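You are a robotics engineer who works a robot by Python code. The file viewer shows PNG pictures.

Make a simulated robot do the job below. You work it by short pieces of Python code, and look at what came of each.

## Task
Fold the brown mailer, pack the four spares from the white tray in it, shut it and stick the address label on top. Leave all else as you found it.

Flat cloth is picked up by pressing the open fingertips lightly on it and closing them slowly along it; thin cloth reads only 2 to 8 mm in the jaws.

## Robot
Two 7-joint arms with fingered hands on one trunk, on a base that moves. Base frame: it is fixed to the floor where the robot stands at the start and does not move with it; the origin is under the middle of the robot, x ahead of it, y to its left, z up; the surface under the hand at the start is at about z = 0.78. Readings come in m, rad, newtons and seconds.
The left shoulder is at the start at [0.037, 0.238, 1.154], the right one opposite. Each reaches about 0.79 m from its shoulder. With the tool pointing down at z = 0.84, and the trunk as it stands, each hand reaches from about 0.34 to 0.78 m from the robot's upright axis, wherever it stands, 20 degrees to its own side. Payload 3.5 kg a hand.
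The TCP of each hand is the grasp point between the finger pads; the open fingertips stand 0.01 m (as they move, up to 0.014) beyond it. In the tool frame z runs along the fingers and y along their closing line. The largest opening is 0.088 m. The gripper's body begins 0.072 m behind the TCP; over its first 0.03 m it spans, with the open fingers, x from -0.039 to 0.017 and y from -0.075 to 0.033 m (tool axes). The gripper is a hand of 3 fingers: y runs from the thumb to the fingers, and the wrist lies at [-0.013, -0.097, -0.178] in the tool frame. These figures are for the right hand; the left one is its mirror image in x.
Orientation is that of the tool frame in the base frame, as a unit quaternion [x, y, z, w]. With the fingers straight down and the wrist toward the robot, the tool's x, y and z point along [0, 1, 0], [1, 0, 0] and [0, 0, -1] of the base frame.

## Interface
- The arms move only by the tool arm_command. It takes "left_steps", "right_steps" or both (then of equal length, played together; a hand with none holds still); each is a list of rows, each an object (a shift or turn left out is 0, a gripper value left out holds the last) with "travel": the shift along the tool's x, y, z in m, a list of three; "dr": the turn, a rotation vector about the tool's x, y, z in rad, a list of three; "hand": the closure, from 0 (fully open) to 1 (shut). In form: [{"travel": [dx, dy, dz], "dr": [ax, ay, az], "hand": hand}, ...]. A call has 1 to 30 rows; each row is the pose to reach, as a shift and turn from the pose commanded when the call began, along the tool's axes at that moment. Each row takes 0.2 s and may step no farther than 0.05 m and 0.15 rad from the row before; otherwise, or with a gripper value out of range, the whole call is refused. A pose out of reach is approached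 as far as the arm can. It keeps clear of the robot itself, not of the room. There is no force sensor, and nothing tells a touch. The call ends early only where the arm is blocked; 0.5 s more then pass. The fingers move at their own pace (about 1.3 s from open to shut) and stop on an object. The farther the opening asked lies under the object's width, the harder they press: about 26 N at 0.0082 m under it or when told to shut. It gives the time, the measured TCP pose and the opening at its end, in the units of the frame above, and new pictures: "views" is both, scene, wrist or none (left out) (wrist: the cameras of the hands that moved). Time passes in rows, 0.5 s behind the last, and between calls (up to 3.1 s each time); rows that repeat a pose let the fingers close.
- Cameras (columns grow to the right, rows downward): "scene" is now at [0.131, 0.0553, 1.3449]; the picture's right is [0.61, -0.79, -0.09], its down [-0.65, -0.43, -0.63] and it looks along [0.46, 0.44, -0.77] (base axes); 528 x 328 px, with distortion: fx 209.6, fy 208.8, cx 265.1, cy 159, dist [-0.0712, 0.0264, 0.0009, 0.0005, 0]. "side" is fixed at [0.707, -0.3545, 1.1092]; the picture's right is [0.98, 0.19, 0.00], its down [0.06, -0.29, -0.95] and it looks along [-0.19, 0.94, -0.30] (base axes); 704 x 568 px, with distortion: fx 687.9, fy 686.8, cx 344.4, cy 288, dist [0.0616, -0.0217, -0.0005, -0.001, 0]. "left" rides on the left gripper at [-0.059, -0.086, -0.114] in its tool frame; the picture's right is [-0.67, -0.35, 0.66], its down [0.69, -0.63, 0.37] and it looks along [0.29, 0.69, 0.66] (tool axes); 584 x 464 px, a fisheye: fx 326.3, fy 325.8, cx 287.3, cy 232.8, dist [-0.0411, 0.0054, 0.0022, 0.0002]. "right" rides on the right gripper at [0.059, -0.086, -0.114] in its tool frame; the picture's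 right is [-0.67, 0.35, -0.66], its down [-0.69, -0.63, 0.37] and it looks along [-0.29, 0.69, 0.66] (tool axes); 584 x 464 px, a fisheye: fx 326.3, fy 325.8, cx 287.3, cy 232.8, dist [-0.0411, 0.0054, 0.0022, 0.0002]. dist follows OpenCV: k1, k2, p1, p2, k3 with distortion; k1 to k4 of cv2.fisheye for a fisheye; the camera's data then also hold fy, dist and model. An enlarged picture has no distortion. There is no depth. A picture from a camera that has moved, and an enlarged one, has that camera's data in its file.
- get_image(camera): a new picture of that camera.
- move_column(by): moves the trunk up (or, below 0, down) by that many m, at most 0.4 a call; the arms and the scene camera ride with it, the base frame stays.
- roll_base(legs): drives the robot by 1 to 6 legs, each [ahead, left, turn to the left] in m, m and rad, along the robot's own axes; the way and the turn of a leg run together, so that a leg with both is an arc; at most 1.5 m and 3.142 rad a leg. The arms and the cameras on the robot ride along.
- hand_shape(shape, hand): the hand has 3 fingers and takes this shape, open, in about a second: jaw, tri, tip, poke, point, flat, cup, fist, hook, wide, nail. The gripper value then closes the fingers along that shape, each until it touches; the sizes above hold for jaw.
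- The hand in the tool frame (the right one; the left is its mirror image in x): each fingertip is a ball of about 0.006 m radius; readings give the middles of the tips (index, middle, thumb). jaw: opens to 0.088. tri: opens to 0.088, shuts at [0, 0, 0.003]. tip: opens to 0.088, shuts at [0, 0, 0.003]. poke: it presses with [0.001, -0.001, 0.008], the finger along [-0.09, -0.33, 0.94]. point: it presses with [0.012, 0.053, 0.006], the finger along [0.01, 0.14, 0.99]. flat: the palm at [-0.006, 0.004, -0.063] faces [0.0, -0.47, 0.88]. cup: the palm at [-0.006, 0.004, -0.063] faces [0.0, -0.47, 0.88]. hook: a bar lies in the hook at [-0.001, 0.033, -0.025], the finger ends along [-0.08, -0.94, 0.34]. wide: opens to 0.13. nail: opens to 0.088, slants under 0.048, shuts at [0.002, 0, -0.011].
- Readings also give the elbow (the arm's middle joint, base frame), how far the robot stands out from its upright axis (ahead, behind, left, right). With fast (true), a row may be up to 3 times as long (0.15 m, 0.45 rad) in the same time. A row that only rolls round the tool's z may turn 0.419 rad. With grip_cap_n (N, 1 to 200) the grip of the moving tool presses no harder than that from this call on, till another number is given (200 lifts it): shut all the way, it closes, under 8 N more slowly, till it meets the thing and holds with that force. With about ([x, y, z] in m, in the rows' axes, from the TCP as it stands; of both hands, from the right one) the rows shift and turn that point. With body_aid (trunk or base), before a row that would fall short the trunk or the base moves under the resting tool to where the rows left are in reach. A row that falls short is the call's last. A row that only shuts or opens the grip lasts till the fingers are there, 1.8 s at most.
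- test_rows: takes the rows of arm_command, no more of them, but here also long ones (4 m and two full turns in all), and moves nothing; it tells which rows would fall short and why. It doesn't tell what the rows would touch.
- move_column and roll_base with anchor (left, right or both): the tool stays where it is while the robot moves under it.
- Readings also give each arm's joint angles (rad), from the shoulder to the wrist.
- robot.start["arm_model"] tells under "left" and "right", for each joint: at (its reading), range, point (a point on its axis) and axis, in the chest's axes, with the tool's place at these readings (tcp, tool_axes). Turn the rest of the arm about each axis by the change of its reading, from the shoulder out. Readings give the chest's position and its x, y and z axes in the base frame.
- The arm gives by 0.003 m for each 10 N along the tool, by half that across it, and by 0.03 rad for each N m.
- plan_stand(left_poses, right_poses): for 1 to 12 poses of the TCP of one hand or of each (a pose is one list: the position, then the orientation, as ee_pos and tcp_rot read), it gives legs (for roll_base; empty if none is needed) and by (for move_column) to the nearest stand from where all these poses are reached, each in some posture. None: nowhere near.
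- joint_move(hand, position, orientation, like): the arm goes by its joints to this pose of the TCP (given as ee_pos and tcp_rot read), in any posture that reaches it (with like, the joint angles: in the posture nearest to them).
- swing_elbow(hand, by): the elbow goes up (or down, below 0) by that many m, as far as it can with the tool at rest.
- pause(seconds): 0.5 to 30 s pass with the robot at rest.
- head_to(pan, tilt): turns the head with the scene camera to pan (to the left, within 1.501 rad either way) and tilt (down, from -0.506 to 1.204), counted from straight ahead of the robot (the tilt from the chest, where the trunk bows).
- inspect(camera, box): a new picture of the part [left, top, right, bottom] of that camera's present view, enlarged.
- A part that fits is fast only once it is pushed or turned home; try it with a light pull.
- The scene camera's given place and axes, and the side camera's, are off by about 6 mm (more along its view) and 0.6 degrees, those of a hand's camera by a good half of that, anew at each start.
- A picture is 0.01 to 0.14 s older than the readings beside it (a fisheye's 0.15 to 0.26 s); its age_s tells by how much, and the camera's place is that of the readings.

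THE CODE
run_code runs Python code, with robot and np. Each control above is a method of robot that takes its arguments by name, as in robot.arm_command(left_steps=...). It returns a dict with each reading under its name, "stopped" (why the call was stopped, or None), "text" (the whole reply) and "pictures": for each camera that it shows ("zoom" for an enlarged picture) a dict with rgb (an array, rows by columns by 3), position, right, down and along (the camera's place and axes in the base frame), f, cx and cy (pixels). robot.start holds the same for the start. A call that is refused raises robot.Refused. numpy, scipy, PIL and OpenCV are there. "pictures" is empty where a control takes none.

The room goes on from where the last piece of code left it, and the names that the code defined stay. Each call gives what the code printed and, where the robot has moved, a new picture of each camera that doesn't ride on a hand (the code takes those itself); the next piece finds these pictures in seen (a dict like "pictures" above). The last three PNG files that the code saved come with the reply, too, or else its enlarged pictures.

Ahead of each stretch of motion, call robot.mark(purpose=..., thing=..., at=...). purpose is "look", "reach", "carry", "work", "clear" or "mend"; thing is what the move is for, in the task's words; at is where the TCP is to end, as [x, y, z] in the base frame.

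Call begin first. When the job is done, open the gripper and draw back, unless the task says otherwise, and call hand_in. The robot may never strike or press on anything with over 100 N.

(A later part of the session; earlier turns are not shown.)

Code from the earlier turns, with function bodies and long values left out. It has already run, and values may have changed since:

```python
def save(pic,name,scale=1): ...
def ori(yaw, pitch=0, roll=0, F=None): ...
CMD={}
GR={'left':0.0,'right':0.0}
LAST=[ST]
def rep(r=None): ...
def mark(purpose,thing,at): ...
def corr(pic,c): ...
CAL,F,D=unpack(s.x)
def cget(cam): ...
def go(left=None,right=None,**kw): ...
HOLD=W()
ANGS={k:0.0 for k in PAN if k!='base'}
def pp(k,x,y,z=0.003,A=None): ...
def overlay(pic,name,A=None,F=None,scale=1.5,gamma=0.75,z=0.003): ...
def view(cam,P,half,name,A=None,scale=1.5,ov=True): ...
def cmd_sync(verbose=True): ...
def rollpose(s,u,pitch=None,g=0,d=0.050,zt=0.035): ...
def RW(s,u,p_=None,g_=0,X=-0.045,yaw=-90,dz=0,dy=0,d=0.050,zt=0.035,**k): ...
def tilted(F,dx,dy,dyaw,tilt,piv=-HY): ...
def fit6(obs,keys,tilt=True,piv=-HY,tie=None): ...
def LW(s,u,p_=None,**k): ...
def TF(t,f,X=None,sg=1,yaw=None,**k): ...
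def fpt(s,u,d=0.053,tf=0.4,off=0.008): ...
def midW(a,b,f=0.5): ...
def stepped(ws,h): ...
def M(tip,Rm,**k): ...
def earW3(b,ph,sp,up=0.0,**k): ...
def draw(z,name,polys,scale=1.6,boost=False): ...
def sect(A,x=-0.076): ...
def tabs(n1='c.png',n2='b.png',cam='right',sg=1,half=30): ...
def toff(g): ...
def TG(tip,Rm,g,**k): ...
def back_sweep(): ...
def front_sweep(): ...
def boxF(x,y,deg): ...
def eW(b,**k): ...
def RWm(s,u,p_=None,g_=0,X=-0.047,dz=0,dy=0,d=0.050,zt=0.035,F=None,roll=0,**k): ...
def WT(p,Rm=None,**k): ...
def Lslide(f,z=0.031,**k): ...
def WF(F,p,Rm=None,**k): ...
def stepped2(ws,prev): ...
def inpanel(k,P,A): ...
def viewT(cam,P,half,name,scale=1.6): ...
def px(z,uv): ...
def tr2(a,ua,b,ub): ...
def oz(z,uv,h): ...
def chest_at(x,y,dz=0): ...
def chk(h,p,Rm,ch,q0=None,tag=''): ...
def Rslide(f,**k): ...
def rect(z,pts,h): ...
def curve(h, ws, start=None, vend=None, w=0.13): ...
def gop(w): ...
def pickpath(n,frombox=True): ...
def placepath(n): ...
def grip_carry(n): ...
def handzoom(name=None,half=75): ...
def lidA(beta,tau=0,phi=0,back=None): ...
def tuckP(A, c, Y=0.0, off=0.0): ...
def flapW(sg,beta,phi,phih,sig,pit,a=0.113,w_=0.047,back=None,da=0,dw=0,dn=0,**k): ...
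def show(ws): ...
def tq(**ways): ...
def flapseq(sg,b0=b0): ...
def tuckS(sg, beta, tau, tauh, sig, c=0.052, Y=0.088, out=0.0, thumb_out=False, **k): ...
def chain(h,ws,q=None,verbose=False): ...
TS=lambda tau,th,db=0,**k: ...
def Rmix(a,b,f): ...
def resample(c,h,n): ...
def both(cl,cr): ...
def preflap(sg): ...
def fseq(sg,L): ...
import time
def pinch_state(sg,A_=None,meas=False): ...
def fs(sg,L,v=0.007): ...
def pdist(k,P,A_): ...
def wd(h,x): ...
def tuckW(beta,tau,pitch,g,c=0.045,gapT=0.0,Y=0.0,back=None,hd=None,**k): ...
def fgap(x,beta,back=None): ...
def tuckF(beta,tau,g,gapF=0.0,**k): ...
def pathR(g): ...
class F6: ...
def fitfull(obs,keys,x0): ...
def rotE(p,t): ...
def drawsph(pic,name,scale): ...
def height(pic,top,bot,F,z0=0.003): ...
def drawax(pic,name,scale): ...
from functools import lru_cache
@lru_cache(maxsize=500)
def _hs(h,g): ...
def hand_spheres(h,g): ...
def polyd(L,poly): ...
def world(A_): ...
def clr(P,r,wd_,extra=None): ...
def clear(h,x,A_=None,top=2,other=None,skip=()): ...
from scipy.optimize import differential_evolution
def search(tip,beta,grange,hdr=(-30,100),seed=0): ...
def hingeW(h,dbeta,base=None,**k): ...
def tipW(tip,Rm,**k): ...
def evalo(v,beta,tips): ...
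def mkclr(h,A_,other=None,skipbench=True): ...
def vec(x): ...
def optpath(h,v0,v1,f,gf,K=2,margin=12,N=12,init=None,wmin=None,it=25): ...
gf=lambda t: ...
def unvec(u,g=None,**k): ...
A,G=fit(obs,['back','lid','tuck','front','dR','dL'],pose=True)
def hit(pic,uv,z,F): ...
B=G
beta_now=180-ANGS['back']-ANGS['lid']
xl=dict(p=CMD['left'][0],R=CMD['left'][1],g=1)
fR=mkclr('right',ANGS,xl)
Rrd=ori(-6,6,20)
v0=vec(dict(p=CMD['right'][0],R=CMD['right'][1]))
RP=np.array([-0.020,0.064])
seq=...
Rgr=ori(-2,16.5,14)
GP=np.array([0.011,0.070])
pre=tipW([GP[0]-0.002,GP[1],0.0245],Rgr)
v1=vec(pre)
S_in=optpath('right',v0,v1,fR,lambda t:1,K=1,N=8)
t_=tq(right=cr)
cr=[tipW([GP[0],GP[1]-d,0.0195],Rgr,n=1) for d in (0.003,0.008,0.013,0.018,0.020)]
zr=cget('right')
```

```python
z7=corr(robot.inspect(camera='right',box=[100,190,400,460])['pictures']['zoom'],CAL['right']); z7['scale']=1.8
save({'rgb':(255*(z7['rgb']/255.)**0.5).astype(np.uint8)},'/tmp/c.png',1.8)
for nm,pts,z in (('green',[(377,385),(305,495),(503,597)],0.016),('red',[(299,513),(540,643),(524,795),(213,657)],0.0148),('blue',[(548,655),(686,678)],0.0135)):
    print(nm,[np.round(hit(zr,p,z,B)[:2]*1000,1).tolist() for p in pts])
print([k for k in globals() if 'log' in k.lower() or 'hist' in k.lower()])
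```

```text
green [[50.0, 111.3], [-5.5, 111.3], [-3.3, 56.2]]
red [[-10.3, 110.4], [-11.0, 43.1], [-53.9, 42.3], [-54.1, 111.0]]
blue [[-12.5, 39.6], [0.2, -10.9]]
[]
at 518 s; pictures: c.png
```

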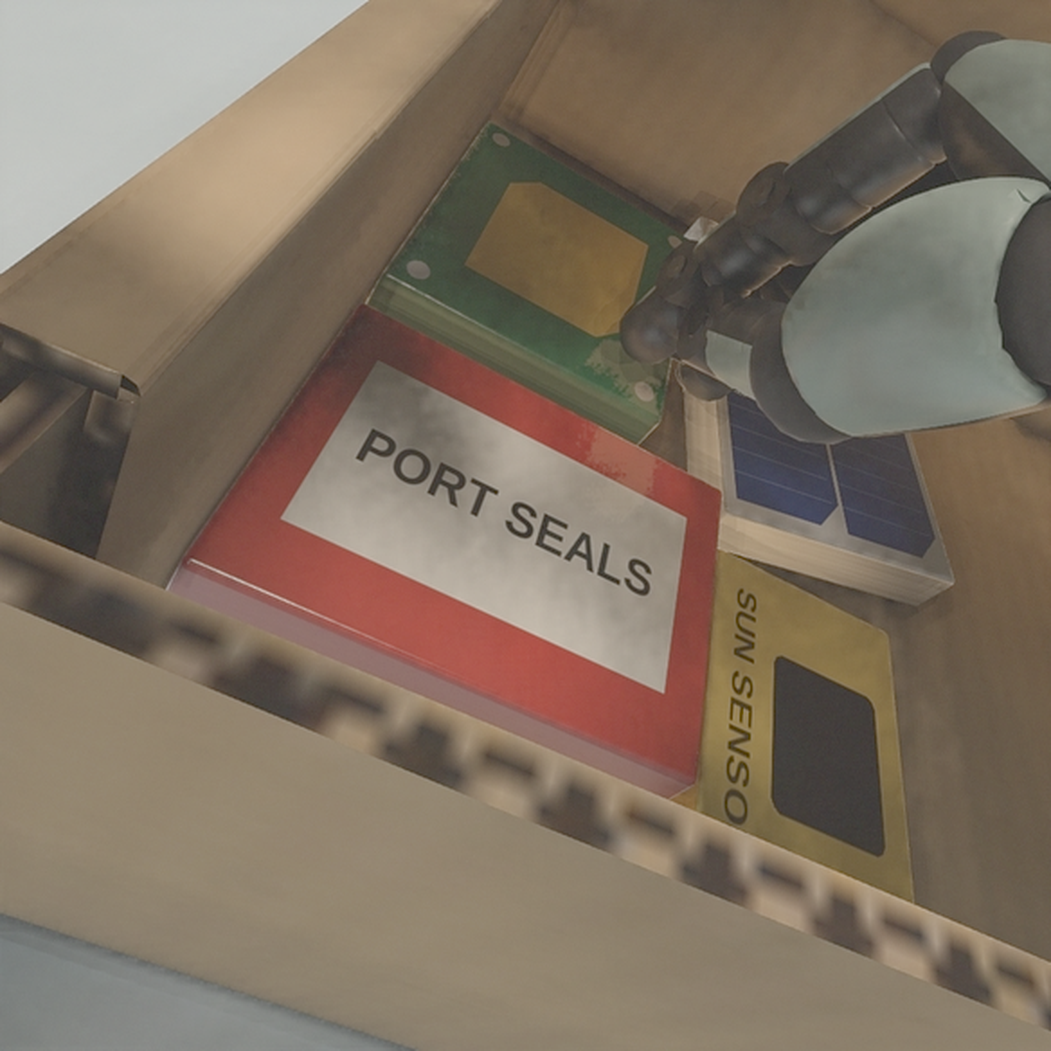

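```python
@lru_cache(maxsize=500)
def _hs(h,g):
    # g<0 stands for the wide jaw opened past the plain one
    sx=1 if h=='right' else -1; yf=0.0063+0.0433*(1-g); yt=0.0067+0.0437*(1-g); S=[]; ex=max(0,yf-0.05); zt=0.003-0.6*ex
    def cap(a,b,r0,r1,n,tag):
        for f in np.linspace(0,1,n): S.append((np.array(a)*(1-f)+np.array(b)*f,r0*(1-f)+r1*f,tag))
    for xt,xk in ((0.005,0.006),(-0.009,-0.014)):
        pip=((xt+xk)/2,0.52*yf+0.022-0.3*ex,-0.030-0.4*ex)
        cap((xt,yf,zt),pip,0.006,0.008,5,'finger'); cap(pip,(xk,0.016,-0.060),0.008,0.008,4,'fing2')
    ip=(0.001,-(0.85*yt+0.009-0.2*ex),zt-0.014); mcp=(0.003,-(0.35*yt+0.025),-0.039-0.3*ex)
    cap((0,-yt,zt),ip,0.006,0.007,3,'thumb'); cap(ip,mcp,0.007,0.009,4,'thumb1'); cap(mcp,(0.005,-0.029,-0.072),0.010,0.014,4,'thumb2')
    for x in (-0.015,0.002): cap((x*0.8,0.008,-0.066),(x*1.1-0.003,-0.036,-0.098),0.011,0.017,5,'palm')
    w=np.array([-0.0127,-0.0969,-0.1778]); a=np.array([0,0.602,0.799]); u=np.array([1.,0,0]); v=np.cross(a,u)
    for s_ in (0.066,0.081):
        for t in np.arange(14)*2*np.pi/14: S.append((w+a*s_+0.024*(u*np.cos(t)+v*np.sin(t)),0.008,'flange'))
    S+=[(w+a*0.045,0.031,'neck'),(w,0.052,'wrist'),(np.array([0.062,-0.092,-0.122]),0.018,'cam'),(np.array([0.035,-0.080,-0.125]),0.012,'cam')]
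    return np.array([s[0]*[sx,1,1] for s in S]),np.array([s[1] for s in S]),[s[2] for s in S]
gD=lambda D:1-(D-0.013)/0.087
def tipsB(u,g):
    C,r,tag=hand_spheres('right',g); return u[:3]/1000+C[[0,9,18]]@(B.R.T@ori(*u[3:6])).T
for be in (48.2,52):
    A_=dict(ANGS,lid=180-ANGS['back']-be); xl_=hingeW('left',be-beta_now); f=mkclr('right',A_,xl_)
    def c1(u):
        tp=tipsB(u,gD(0.146)); return -f(u,gD(0.146))[[i for i in range(14) if i!=12]].min()+3*max(0,26-tp[:,2].min()*1000)
    s=differential_evolution(c1,[(-20,20),(-20,70),(5,60),(0,50),(-10,15),(0,50)],seed=1,maxiter=30,popsize=8,polish=False)
    print(be,'shape pose',np.round(s.x),clear('right',unvec(s.x,gD(0.146)),A_,top=4,other=xl_),np.round(tipsB(s.x,gD(0.146))*1000).tolist())
    for hd,pt,ro in ((0,2,20),(0,2,30),(10,2,25),(10,3,35),(18,3,30)):
        g=gD(0.125); u=np.array([0,0,0,hd,pt,ro],float); tp=tipsB(u,g); u[0]=-2-1000*(tp[1,0]+tp[2,0])/2; u[1]=78-1000*(tp[1,1]+tp[2,1])/2; u[2]=11-1000*tp[:,2].min()
        u2=u+[0,0,14,0,0,0]
        print('   ',np.round(u),np.round(tipsB(u,g)*1000).astype(int).tolist(),clear('right',unvec(u,g),A_,top=4,other=xl_,skip=('bench',)),clear('right',unvec(u2,g),A_,top=2,other=xl_))
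```

```text
48.2 shape pose [ 2. 58. 49.  0. 15. 37.] [(3, 'back', 'finger'), (3, 'front', 'thumb'), (4, 'lid', 'finger'), (13, 'tuck', 'wrist')] [[70.0, 45.0, 75.0], [70.0, 34.0, 67.0], [-71.0, 63.0, 42.0]]
    [-1. 84.  9.  0.  2. 20.] [[61, 86, 17], [61, 73, 12], [-65, 83, 11]] [(-12, 'tuck', 'wrist'), (-6, 'other hand', 'cam'), (7, 'front', 'thumb'), (11, 'back', 'finger')] [(-25, 'tuck', 'wrist'), (-13, 'other hand', 'cam')]
    [-1. 84. 10.  0.  2. 30.] [[61, 85, 18], [61, 73, 11], [-65, 83, 12]] [(1, 'tuck', 'wrist'), (4, 'front', 'flange'), (5, 'other hand', 'cam'), (11, 'back', 'finger')] [(-12, 'tuck', 'wrist'), (4, 'other hand', 'cam')]
    [-2. 84.  9. 10.  2. 25.] [[58, 96, 17], [60, 84, 11], [-64, 72, 11]] [(-9, 'tuck', 'wrist'), (7, 'front', 'thumb'), (9, 'other hand', 'cam'), (11, 'back', 'finger')] [(-22, 'tuck', 'wrist'), (8, 'front', 'thumb')]
    [-2. 84. 10. 10.  3. 35.] [[59, 95, 19], [61, 83, 11], [-65, 73, 11]] [(7, 'front', 'thumb'), (8, 'tuck', 'wrist'), (11, 'back', 'finger'), (15, 'iL', 'finger')] [(-5, 'tuck', 'wrist'), (8, 'front', 'thumb')]
    [-3. 84. 10. 18.  3. 30.] [[55, 104, 19], [59, 92, 12], [-63, 64, 11]] [(-3, 'tuck', 'wrist'), (6, 'iL', 'finger'), (9, 'front', 'thumb'), (12, 'back', 'finger')] [(-17, 'tuck', 'wrist'), (5, 'lid', 'wrist')]
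52 shape pose [-1.  7. 36. 22. 14. 24.] [(3, 'back', 'finger'), (3, 'front', 'thumb'), (3, 'tuck', 'wrist'), (4, 'dR', 'neck')] [[65.0, 26.0, 63.0], [70.0, 14.0, 57.0], [-70.0, -19.0, 29.0]]
    [-1. 84.  9.  0.  2. 20.] [[61, 86, 17], [61, 73, 12], [-65, 83, 11]] [(2, 'tuck', 'wrist'), (6, 'other hand', 'cam'), (7, 'front', 'thumb'), (11, 'back', 'finger')] [(-11, 'tuck', 'wrist'), (-4, 'other hand', 'cam')]
    [-1. 84. 10.  0.  2. 30.] [[61, 85, 18], [61, 73, 11], [-65, 83, 12]] [(4, 'front', 'flange'), (11, 'back', 'finger'), (12, 'other hand', 'cam'), (15, 'tuck', 'wrist')] [(2, 'tuck', 'wrist'), (8, 'front', 'thumb')]
    [-2. 84.  9. 10.  2. 25.] [[58, 96, 17], [60, 84, 11], [-64, 72, 11]] [(4, 'tuck', 'wrist'), (7, 'front', 'thumb'), (11, 'back', 'finger'), (13, 'iL', 'finger')] [(-10, 'tuck', 'wrist'), (8, 'front', 'thumb')]
    [-2. 84. 10. 10.  3. 35.] [[59, 95, 19], [61, 83, 11], [-65, 73, 11]] [(7, 'front', 'thumb'), (11, 'back', 'finger'), (15, 'iL', 'finger'), (20, 'tuck', 'wrist')] [(7, 'tuck', 'wrist'), (8, 'front', 'thumb')]
    [-3. 84. 10. 18.  3. 30.] [[55, 104, 19], [59, 92, 12], [-63, 64, 11]] [(6, 'iL', 'finger'), (8, 'tuck', 'wrist'), (9, 'front', 'thumb'), (12, 'back', 'finger')] [(-5, 'tuck', 'wrist'), (6, 'iL', 'finger')]
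at 518 s; pictures: none, as the robot has not moved
```

```python
f=mkclr('right',ANGS,xl); idx=[i for i in range(14) if i!=12]
ucur=vec(dict(p=CMD['right'][0],R=CMD['right'][1]))
def c1(u):
    m=min(f(u,g)[idx].min() for g in (gD(0.146),gD(0.1),gD(0.05))); z=min(tipsB(u,g)[:,2].min() for g in (gD(0.146),gD(0.1),1))
    return -min(m,11)+3*max(0,27-z*1000)+0.01*np.linalg.norm((u-ucur)*[1,1,1,2,2,2])
t0=time.time()
for bnds in ([(-20,20),(-30,70),(5,70),(-50,5),(-10,25),(0,50)],[(-80,-20),(-30,70),(70,130),(-30,20),(-10,25),(10,50)]):
    s=differential_evolution(c1,bnds,seed=2,maxiter=25,popsize=7,polish=False)
    print(np.round(s.x),clear('right',unvec(s.x,gD(0.146)),top=4,other=xl),clear('right',unvec(s.x,1),top=2,other=xl),np.round(tipsB(s.x,gD(0.146))*1000).tolist(),wd('right',unvec(s.x)))
print(time.time()-t0)
```

```text
[  3.  34.  51. -30.   6.  38.] [(12, 'back', 'finger'), (13, 'front', 'thumb'), (13, 'tuck', 'cam'), (15, 'lid', 'finger')] [(13, 'tuck', 'cam'), (16, 'other hand', 'cam')] [[61.0, -8.0, 68.0], [55.0, -17.0, 60.0], [-62.0, 71.0, 52.0]] 0.333
[-77.  52.  72.  -4.   9.  15.] [(33, 'tuck', 'flange'), (36, 'other hand', 'fing2'), (42, 'front', 'fing2'), (49, 'lid', 'finger')] [(-6, 'front', 'thumb'), (33, 'tuck', 'flange')] [[-8.0, 46.0, 94.0], [-9.0, 32.0, 90.0], [-152.0, 57.0, 71.0]] 0.269
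12.0634925365448
at 518 s; pictures: none, as the robot has not moved
```

```python
uS=np.array([3,34,50,-30,6,38.])
S1=optpath('right',ucur,uS,f,lambda t:1,K=1,N=8,margin=11)
for t in np.linspace(0,1,7): print(np.round(S1(t)),clear('right',unvec(S1(t),1),top=3,other=xl))
g=gD(0.125); uP=np.array([-2,84,13,8,3,35.]); uPre=uP+[0,-8,11,-2,0,2]
gf2=lambda t:gD(max(0.125,0.146-0.021*t/0.35))
S2=optpath('right',uS,uPre,f,gf2,K=1,N=8,margin=11)
for t in np.linspace(0,1,7): print(np.round(S2(t)),clear('right',unvec(S2(t),gf2(t)),top=3,other=xl),np.round(tipsB(S2(t),gf2(t))*1000).astype(int).tolist())
print(tq(right=[unvec(S1(t),1) for t in np.linspace(0,1,7)[1:]]+[unvec(S2(t),1) for t in np.linspace(0,1,7)[1:]]+[unvec(uP,1),unvec(uP+[0,-20,0,0,0,0],1)]))
```

```text
[10. 59. 23. -2. 16. 14.] [(6, 'front', 'flange'), (12, 'tuck', 'wrist'), (13, 'bench', 'thumb')]
[ 3. 53. 30. -5. 14. 19.] [(10, 'other hand', 'cam'), (11, 'tuck', 'wrist'), (12, 'front', 'flange')]
[-3. 47. 35. -9. 12. 23.] [(12, 'other hand', 'cam'), (12, 'tuck', 'wrist'), (17, 'front', 'palm')]
[ -6.  42.  40. -13.  11.  27.] [(13, 'tuck', 'wrist'), (16, 'other hand', 'cam'), (18, 'front', 'palm')]
[ -5.  39.  44. -18.   9.  31.] [(15, 'tuck', 'wrist'), (18, 'front', 'palm'), (18, 'other hand', 'cam')]
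[ -2.  36.  47. -24.   7.  35.] [(16, 'tuck', 'wrist'), (18, 'front', 'palm'), (18, 'other hand', 'cam')]
[  3.  34.  50. -30.   6.  38.] [(13, 'tuck', 'cam'), (17, 'front', 'palm'), (18, 'other hand', 'cam')]
[  3.  34.  50. -30.   6.  38.] [(12, 'back', 'finger'), (13, 'front', 'thumb'), (13, 'tuck', 'cam')] [[61, -8, 67], [55, -17, 59], [-62, 70, 52]]
[  1.  34.  62. -31.  12.  39.] [(12, 'other hand', 'cam'), (13, 'tuck', 'cam'), (14, 'lid', 'finger')] [[51, -8, 81], [45, -17, 72], [-56, 73, 56]]
[ -1.  35.  70. -31.  16.  39.] [(10, 'other hand', 'cam'), (13, 'lid', 'finger'), (15, 'tuck', 'cam')] [[44, -3, 90], [39, -13, 81], [-50, 74, 59]]
[ -2.  40.  70. -27.  18.  39.] [(12, 'lid', 'finger'), (13, 'other hand', 'cam'), (16, 'front', 'thumb1')] [[44, 4, 91], [39, -5, 82], [-53, 76, 59]]
[ -3.  49.  61. -19.  15.  39.] [(12, 'front', 'thumb'), (15, 'lid', 'finger'), (21, 'other hand', 'cam')] [[50, 22, 80], [46, 11, 71], [-59, 77, 51]]
[-3. 62. 44. -7. 10. 38.] [(9, 'front', 'thumb'), (14, 'tuck', 'wrist'), (16, 'back', 'finger')] [[57, 49, 59], [55, 38, 50], [-64, 74, 39]]
[-2. 76. 24.  6.  3. 37.] [(0, 'tuck', 'wrist'), (8, 'front', 'thumb'), (11, 'back', 'finger')] [[60, 82, 33], [61, 71, 25], [-65, 69, 25]]
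every row is in reach
at 518 s; pictures: scene, side
```

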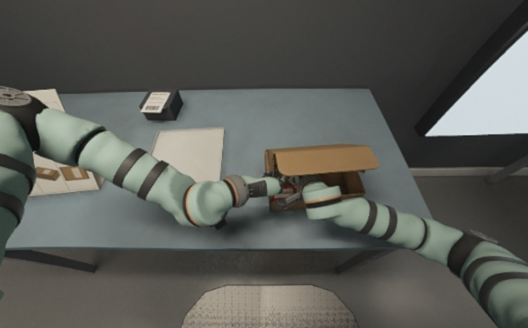

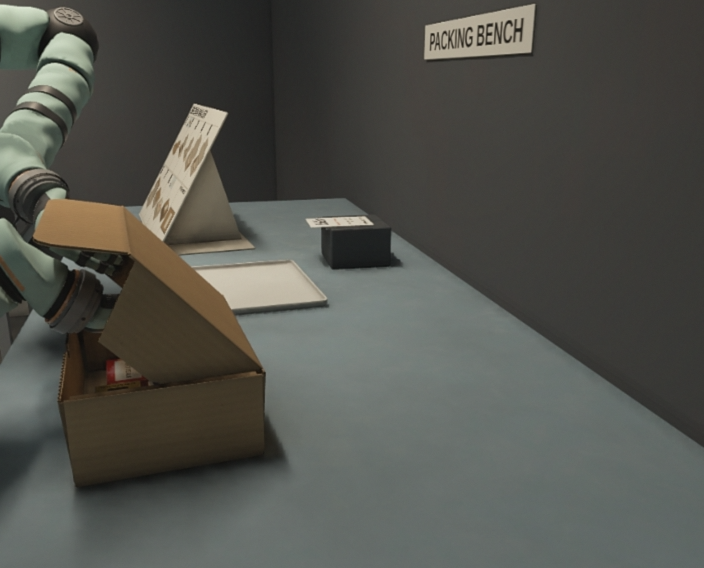

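```python
cr=[unvec(S1(t),1,n=1,v=0.0499,w=0.149) for t in (0.14,0.32,0.5,0.68,0.85,1.0)]
mark('mend','red and green spares that slid against the wall',uP[:3]/1000)
r=go(left=[HOLD],right=cr)
r=robot.hand_shape(shape='wide',hand='right'); LAST[0]=r; GR['right']=0.0; cmd_sync(); rep(r)
zr=cget('right'); zr['scale']=1.8; overlay(zr,'/tmp/c.png',scale=1.8,gamma=0.6)
z1=view('side',[-0.04,0,0.10],200,'/tmp/a.png',scale=1.6)
```

```text
left B [-36.5 110.2 130. ] ypr [-89.3  18.5  54.7] err [-1.6  3.6  1.5] [ 0.2 -0.2 -0.1] gap 0.0026 q [ 1.6   0.82 -1.94  2.27 -0.2  -1.    1.22]
    tipsB [[-37.4, 110.2, 124.5], [-31.5, 110.1, 137.2], [-31.8, 119.7, 127.6]] tool [[-5.0, -0.8, 2.3], [8.8, 0.2, 0.0], [0.8, -10.6, 2.1]]
right B [ 2.5 34.1 50.6] ypr [-30.    5.8  38.1] err [-0.5  0.1  0.6] [0.1 0.1 0.2] gap 0.0002 q [ 0.42  0.6  -0.76  2.14  0.3  -1.48  2.24]
    tipsB [[3.3, 40.1, 52.5], [-0.2, 28.1, 41.8], [4.8, 30.6, 51.5]] tool [[5.6, -2.4, 1.7], [-10.6, 0.4, 2.9], [-0.9, 4.0, -1.5]]
left B [-36.6 110.3 130.1] ypr [-89.2  18.6  54.8] err [-1.6  3.7  1.6] [ 0.1 -0.3 -0. ] gap 0.002 q [ 1.6   0.82 -1.94  2.27 -0.2  -1.    1.22]
    tipsB [[-37.5, 110.3, 124.6], [-31.6, 110.2, 137.3], [-32.3, 119.8, 126.6]] tool [[-5.0, -0.8, 2.3], [8.8, 0.2, 0.0], [-0.3, -10.8, 2.3]]
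right B [ 2.3 34.2 50.6] ypr [-29.9   6.   38. ] err [-0.7  0.2  0.6] [ 0.1 -0.   0.1] gap 0.12 q [ 0.42  0.6  -0.76  2.14  0.3  -1.48  2.24]
    tipsB [[56.3, -2.1, 66.1], [50.4, -12.1, 54.9], [-53.8, 65.8, 50.3]] tool [[5.9, 66.2, -8.2], [-10.1, 65.9, -6.6], [-0.6, -64.0, -6.8]]
at 521 s; pictures: scene, side, c.png, a.png
```

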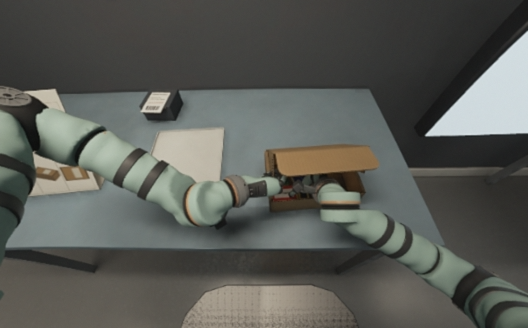

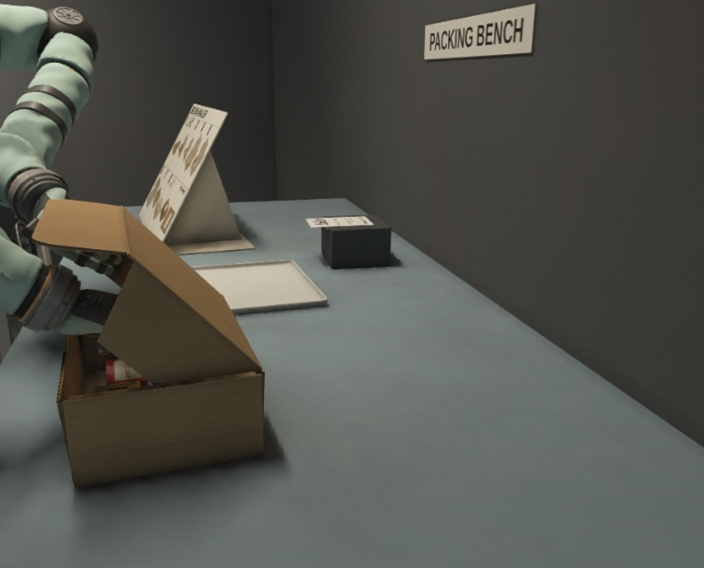

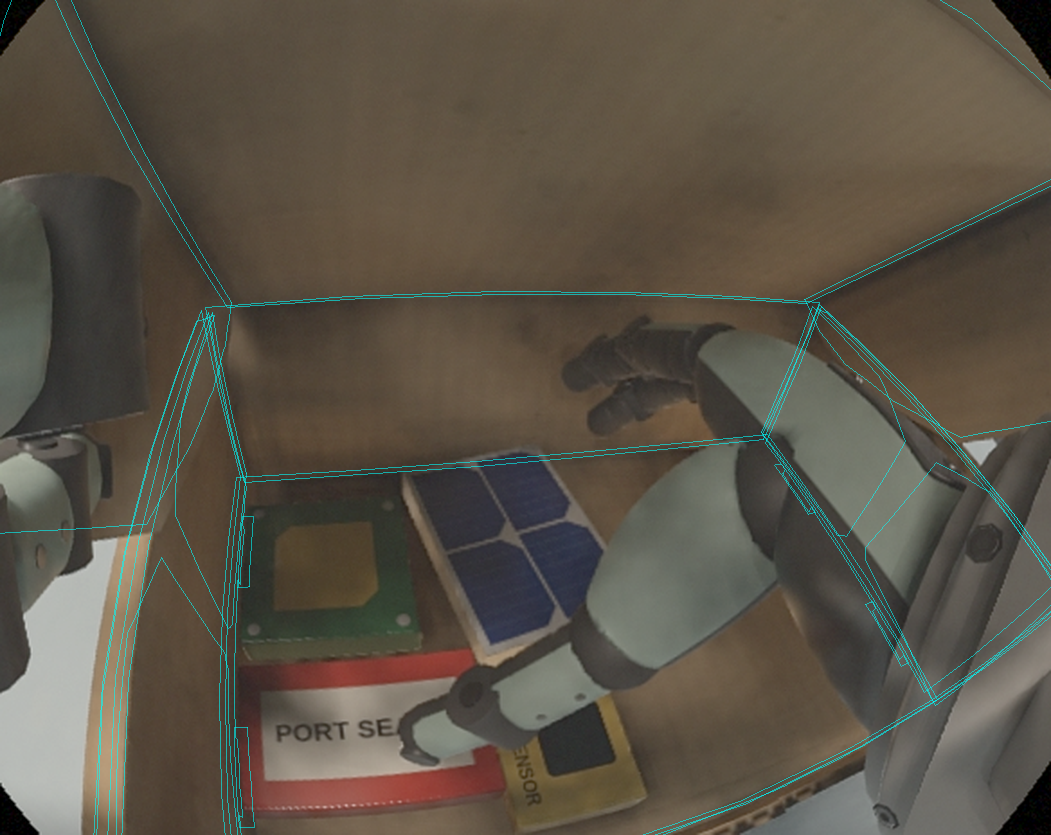

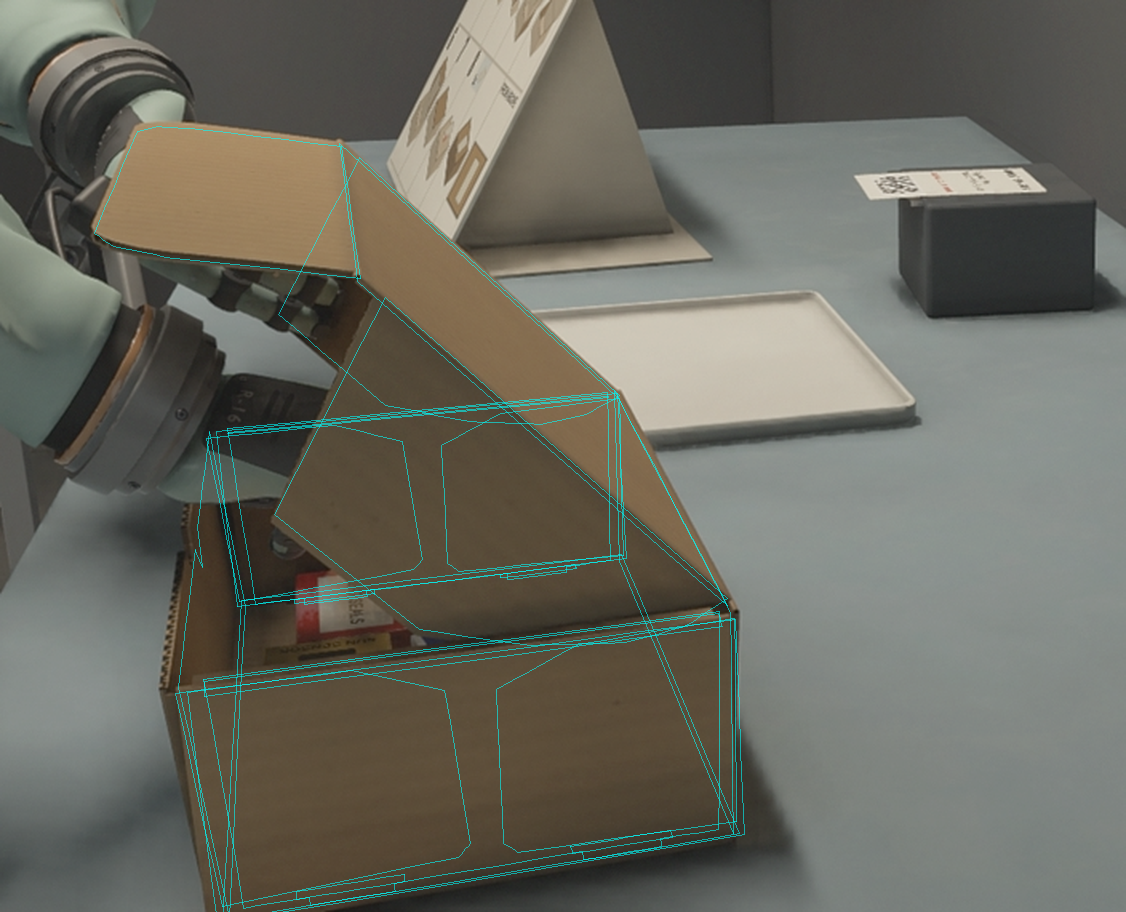

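```python
r=robot.get_image(camera='right'); print({k:v for k,v in r.items() if k.startswith('right_f') or k=='clock'}, list(r.keys()))
zr=corr(r['pictures']['right'],CAL['right']); zr['scale']=1.8; save({'rgb':(255*(zr['rgb']/255.)**0.6).astype(np.uint8)},'/tmp/c.png',1.8)
for nm,pts,z in (('green',[(244,504),(399,497),(419,631),(242,643)],0.0155),('red',[(238,666),(471,649),(504,790),(243,807)],0.0148),('blue',[(405,474),(539,448),(488,654)],0.0135),('yel',[(513,822),(647,795)],0.014)):
    print(nm,[np.round(hit(zr,p,z,B)[:2]*1000,1).tolist() for p in pts])
print('back floor',np.round(hit(zr,(300,478),0.003,B)*1000,1),'front floor?',np.round(pp('front',-0.0788-0.012,0.07,0.003,ANGS)*1000,1))
```

```text
{} ['stopped', 'text', 'taken', 'pictures']
green [[52.8, 114.9], [51.4, 58.5], [-2.8, 58.6], [-3.1, 112.4]]
red [[-10.5, 113.8], [-10.6, 44.5], [-55.1, 45.0], [-54.0, 113.6]]
blue [[64.4, 55.1], [72.8, 1.2], [-12.4, 39.7]]
yel [[-64.5, 44.7], [-66.3, 8.0]]
back floor [76.4 96.4  3. ] front floor? [-78.2  70.   13.6]
at 521 s; pictures: c.png
```

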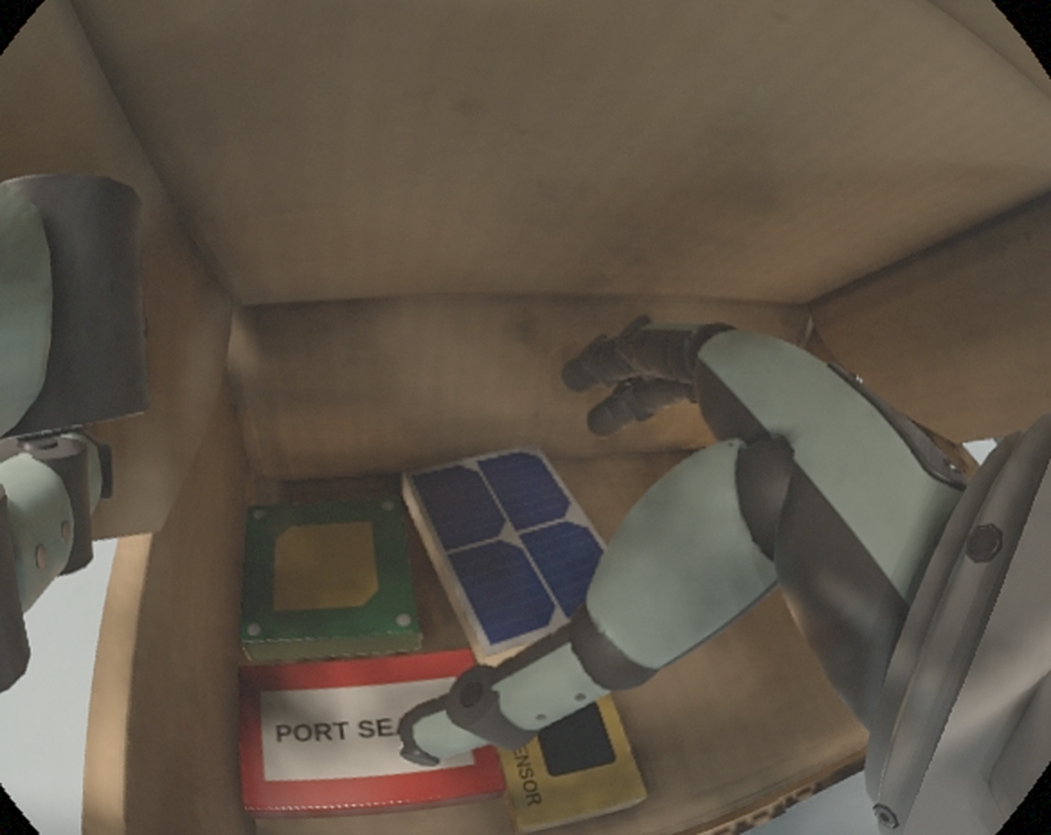

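```python
FT=np.array(LAST[0]['right_fingertips']); g130=gD(0.130)
def tipsU(u): return u[:3]+1000*FT@(B.R.T@ori(*u[3:6])).T
uP=np.array([0,0,0,7,3,36.]); tp=tipsU(uP); uP[0]=-1.2-(tp[1,0]+tp[2,0])/2; uP[1]=76-(tp[1,1]+tp[2,1])/2; uP[2]=14-tp[:,2].min()
uPre=uP+[0,-10,10,-2,0,2]; tp=tipsU(uPre); uPre[0]+=-1.2-(tp[1,0]+tp[2,0])/2
print(np.round(uP,1),np.round(tipsU(uP),1).tolist(),clear('right',unvec(uP,g130),top=5,other=xl)); print(np.round(uPre,1),np.round(tipsU(uPre),1).tolist(),clear('right',unvec(uPre,g130),top=4,other=xl))
S2=optpath('right',uS,uPre,f,lambda t:g130,K=1,N=8,margin=7)
for t in np.linspace(0,1,7): print(np.round(S2(t)),clear('right',unvec(S2(t),g130),top=3,other=xl),np.round(tipsU(S2(t))).astype(int).tolist())
```

```text
[-2.8 84.2 11.8  7.   3.  36. ] [[62.6, 90.1, 24.7], [63.9, 78.2, 14.0], [-66.3, 73.8, 14.2]] [(5, 'front', 'thumb'), (8, 'bench', 'thumb'), (9, 'back', 'finger'), (10, 'tuck', 'wrist'), (19, 'iL', 'finger')]
[-2.5 74.2 21.8  5.   3.  38. ] [[63.1, 77.4, 34.6], [63.9, 65.8, 23.5], [-66.3, 66.0, 24.2]] [(5, 'front', 'thumb'), (5, 'tuck', 'wrist'), (10, 'back', 'finger'), (17, 'bench', 'finger')]
[  3.  34.  50. -30.   6.  38.] [(13, 'tuck', 'cam'), (17, 'back', 'finger'), (17, 'front', 'palm')] [[57, -3, 66], [51, -12, 54], [-53, 66, 50]]
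[  5.  42.  46. -26.   7.  37.] [(11, 'other hand', 'cam'), (13, 'back', 'finger'), (15, 'tuck', 'wrist')] [[61, 9, 63], [55, -2, 52], [-53, 70, 45]]
[  6.  50.  42. -21.   8.  35.] [(7, 'other hand', 'cam'), (10, 'back', 'finger'), (14, 'tuck', 'wrist')] [[64, 21, 60], [60, 10, 49], [-53, 74, 40]]
[  6.  57.  38. -16.   8.  35.] [(7, 'back', 'finger'), (8, 'other hand', 'cam'), (11, 'front', 'flange')] [[66, 34, 55], [63, 22, 45], [-56, 75, 35]]
[  4.  63.  33. -10.   7.  35.] [(7, 'back', 'finger'), (7, 'front', 'flange'), (9, 'tuck', 'wrist')] [[67, 47, 49], [65, 35, 39], [-59, 74, 31]]
[ 1. 69. 27. -3.  5. 37.] [(5, 'front', 'flange'), (5, 'tuck', 'wrist'), (8, 'back', 'finger')] [[66, 62, 42], [65, 50, 31], [-63, 71, 28]]
[-3. 74. 22.  5.  3. 38.] [(5, 'front', 'thumb'), (5, 'tuck', 'wrist'), (10, 'back', 'finger')] [[63, 77, 35], [64, 66, 24], [-66, 66, 24]]
at 521 s; pictures: none, as the robot has not moved
```

```python
GR['right']=0.077
cr=[unvec(S2(t)+[0,0,1.5*np.sin(np.pi*t),0,0,0],0.077,n=1,v=0.0499,w=0.149) for t in (0.12,0.3,0.5,0.68,0.84,0.95,1.0)]
r=go(left=[HOLD],right=cr)
zr=cget('right'); zr['scale']=1.8; overlay(zr,'/tmp/c.png',scale=1.8,gamma=0.6)
z1=view('side',[-0.04,0,0.10],200,'/tmp/a.png',scale=1.6)
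z5=view('side',[-0.05,0.06,0.025],55,'/tmp/b.png',scale=1.3,ov=False)
```

```text
left B [-36.5 110.1 130.1] ypr [-89.2  18.6  54.8] err [-1.6  3.5  1.6] [ 0.1 -0.3 -0. ] gap 0.0025 q [ 1.6   0.82 -1.94  2.27 -0.19 -1.    1.22]
    tipsB [[-37.4, 110.2, 124.6], [-31.5, 110.0, 137.3], [-32.2, 119.7, 126.6]] tool [[-5.0, -0.8, 2.3], [8.8, 0.2, 0.0], [-0.3, -10.8, 2.3]]
right B [-2.3 73.2 22.5] ypr [ 4.8  3.2 37.8] err [ 0.2 -1.   0.7] [-0.1 -0.1 -0.3] gap 0.122 q [ 0.72  0.86 -1.05  1.95  0.61 -0.72  1.69]
    tipsB [[63.3, 76.1, 35.5], [64.4, 65.0, 25.3], [-67.5, 64.6, 26.3]] tool [[5.9, 66.2, -8.2], [-9.2, 66.3, -7.0], [-0.1, -65.3, -8.5]]
at 522 s; pictures: scene, side, c.png, a.png, b.png
```

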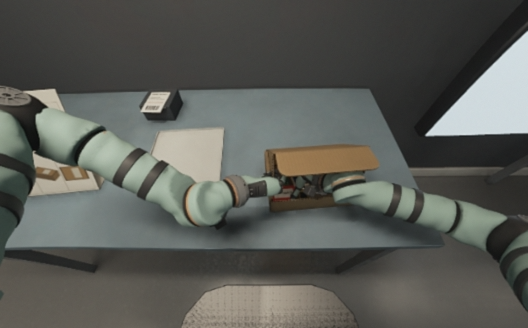

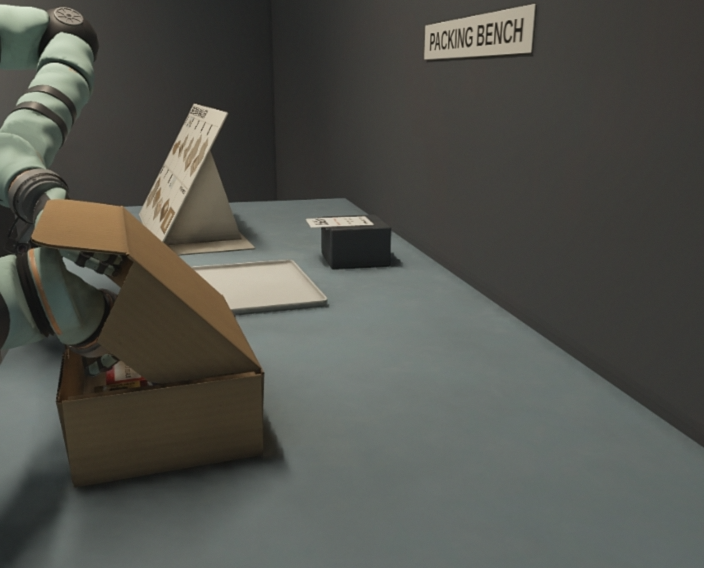

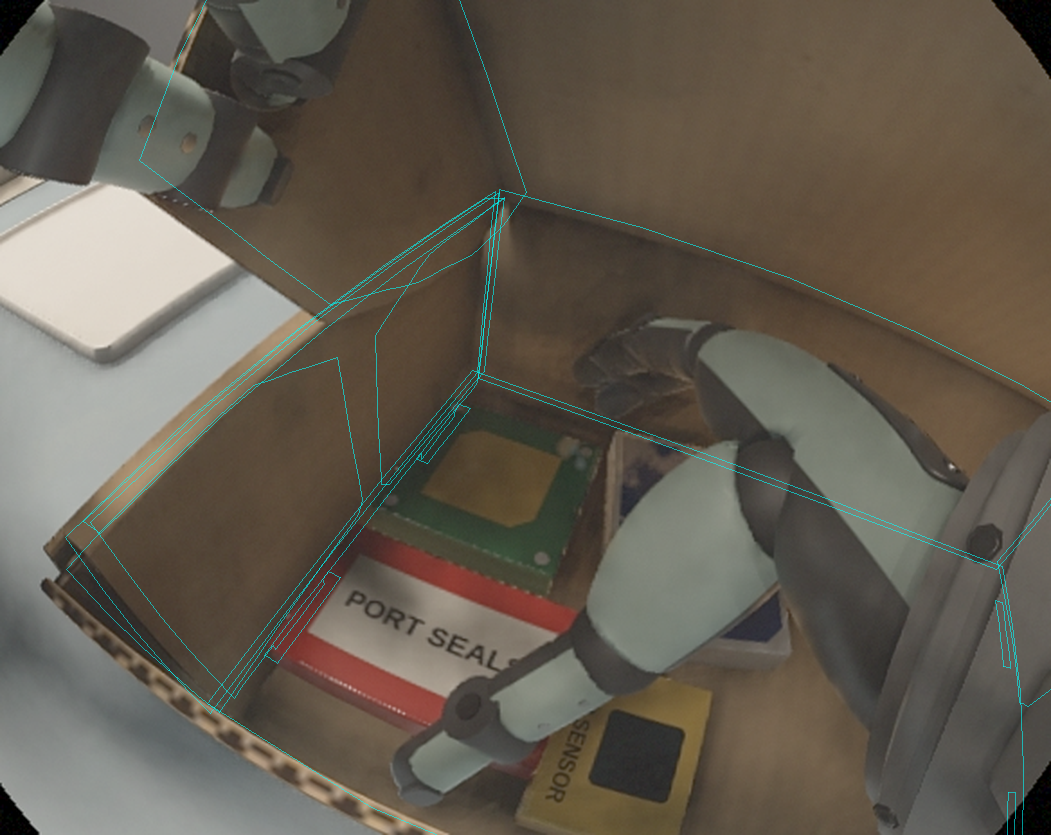

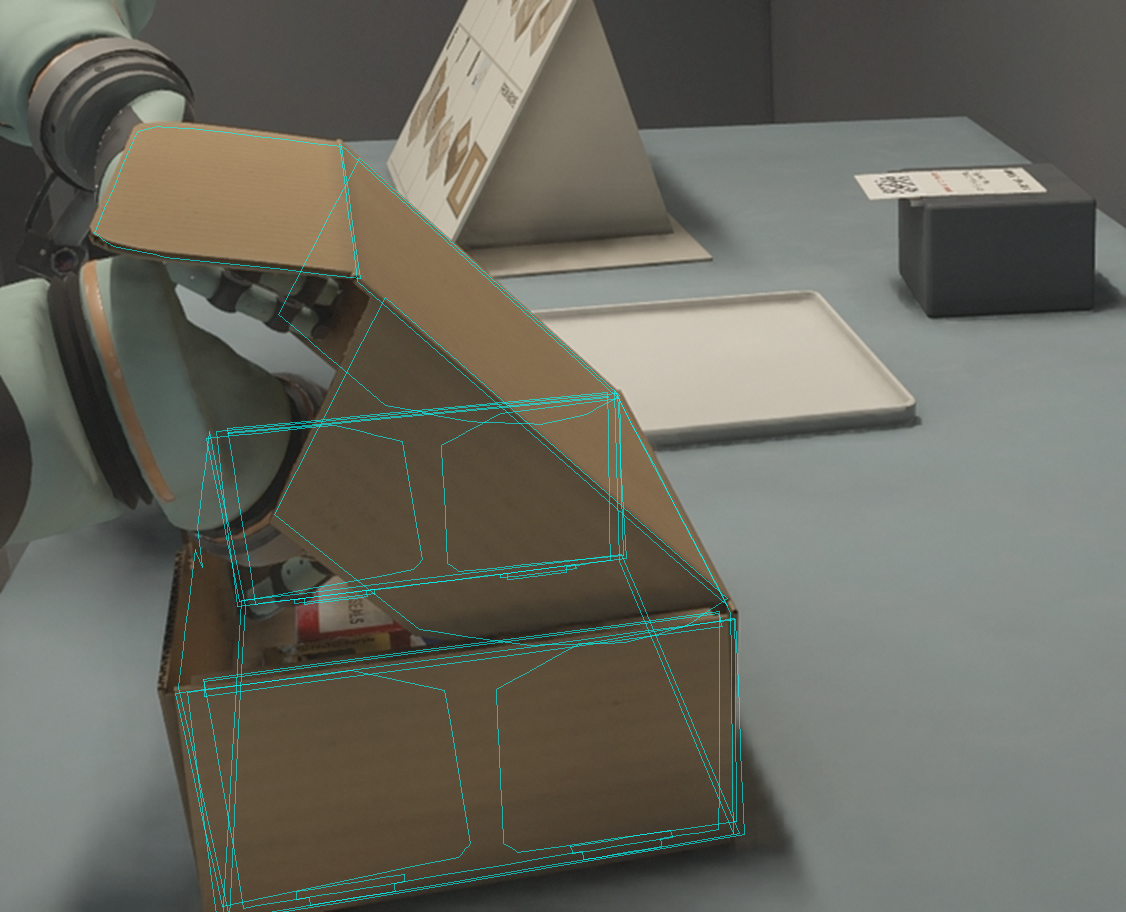

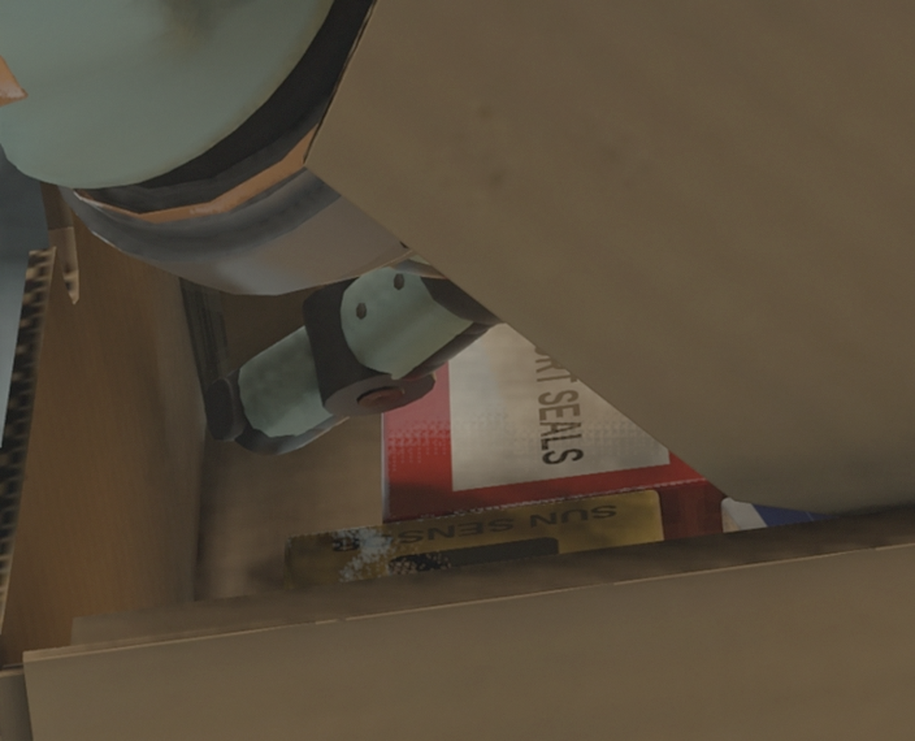

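```python
def bytag(h,x,k,A_=None):
    C,r,tag=hand_spheres(h,x['g']); P=B.b(x['p']+C@x['R'].T); D,names=clr(P,r,world(A_ or ANGS)); d=D[names.index(k)]
    return {t:int(round(1000*min(dd for dd,tt in zip(d,tag) if tt==t))) for t in dict.fromkeys(tag)}
FT=np.array(LAST[0]['right_fingertips'])
uP=np.array([-2.0,84,10.2,7,2.5,36.])
print(np.round(tipsU(uP),1).tolist(),bytag('right',unvec(uP,g130),'front'),bytag('right',unvec(uPre,g130),'front'))
print(bytag('right',unvec(uP+[0,-20,0,0,0,0],g130),'dR'))
```

```text
[[63.5, 90.3, 22.6], [65.1, 78.9, 12.8], [-66.7, 72.6, 14.7]] {'finger': 121, 'fing2': 88, 'thumb': 5, 'thumb1': 9, 'thumb2': 22, 'palm': 32, 'flange': 7, 'neck': 9, 'wrist': 12, 'cam': 38} {'finger': 121, 'fing2': 87, 'thumb': 5, 'thumb1': 9, 'thumb2': 21, 'palm': 30, 'flange': 8, 'neck': 14, 'wrist': 20, 'cam': 47}
{'finger': 147, 'fing2': 126, 'thumb': 172, 'thumb1': 150, 'thumb2': 124, 'palm': 86, 'flange': 62, 'neck': 49, 'wrist': 17, 'cam': 116}
at 522 s; pictures: none, as the robot has not moved
```

```python
uA=np.array([-2.0,84,11.0,7,2.5,36.]); uC=uA+[0,0,1.5,0,0,0]
cr=[unvec(uPre+(uA-uPre)*t,0.077,n=1,v=0.0499,w=0.149) for t in (0.35,0.75,1.0)]+[unvec(uA+[0,0,0.7,0,0,0],0.30,n=1),unvec(uC,0.30,n=1),unvec(uC,0.30,n=1)]
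cr[3]['g']=0.30
r=go(left=[HOLD],right=cr,grip_cap_n=None) if False else None
print('cap applies to the moving tool(s):')
import re
print([l for l in robot.start['text'].split('\n') if 'cap' in l][:3])
```

```text
cap applies to the moving tool(s):
[]
at 522 s; pictures: none, as the robot has not moved
```

```python
cr=[unvec(uPre+(uA-uPre)*t,0.077,n=1,v=0.0499,w=0.149) for t in (0.35,0.75,1.0)]+[unvec(uA+[0,0,0.7,0,0,0],0.26,n=1),unvec(uC,0.26,n=1),unvec(uC,0.26,n=1)]
r=go(left=[HOLD],right=cr)
zr=cget('right'); zr['scale']=1.8; save({'rgb':(255*(zr['rgb']/255.)**0.6).astype(np.uint8)},'/tmp/c.png',1.8)
z5=view('side',[-0.05,0.06,0.025],55,'/tmp/b.png',scale=1.3,ov=False)
```

```text
left B [-36.6 109.9 130. ] ypr [-89.2  18.6  54.8] err [-1.6  3.3  1.5] [ 0.1 -0.3 -0. ] gap 0.0025 q [ 1.6   0.82 -1.94  2.27 -0.2  -1.    1.22]
    tipsB [[-38.5, 109.3, 123.9], [-31.5, 109.8, 137.2], [-32.1, 119.4, 127.2]] tool [[-6.1, 0.0, 2.0], [8.8, 0.2, 0.0], [0.4, -10.6, 2.1]]
right B [-0.7 83.3 14.1] ypr [ 7.4  2.7 36. ] err [ 1.3 -0.7  1.6] [ 0.1 -0.2  0.3] gap 0.0979 q [ 0.77  0.83 -1.1   1.91  0.64 -0.72  1.64]
    tipsB [[53.4, 92.1, 19.9], [55.3, 81.3, 10.5], [-56.4, 77.3, 13.1]] tool [[4.9, 54.9, -1.0], [-9.5, 55.3, 0.2], [0.4, -56.0, -1.1]]
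at 525 s; pictures: scene, side, c.png, b.png
```

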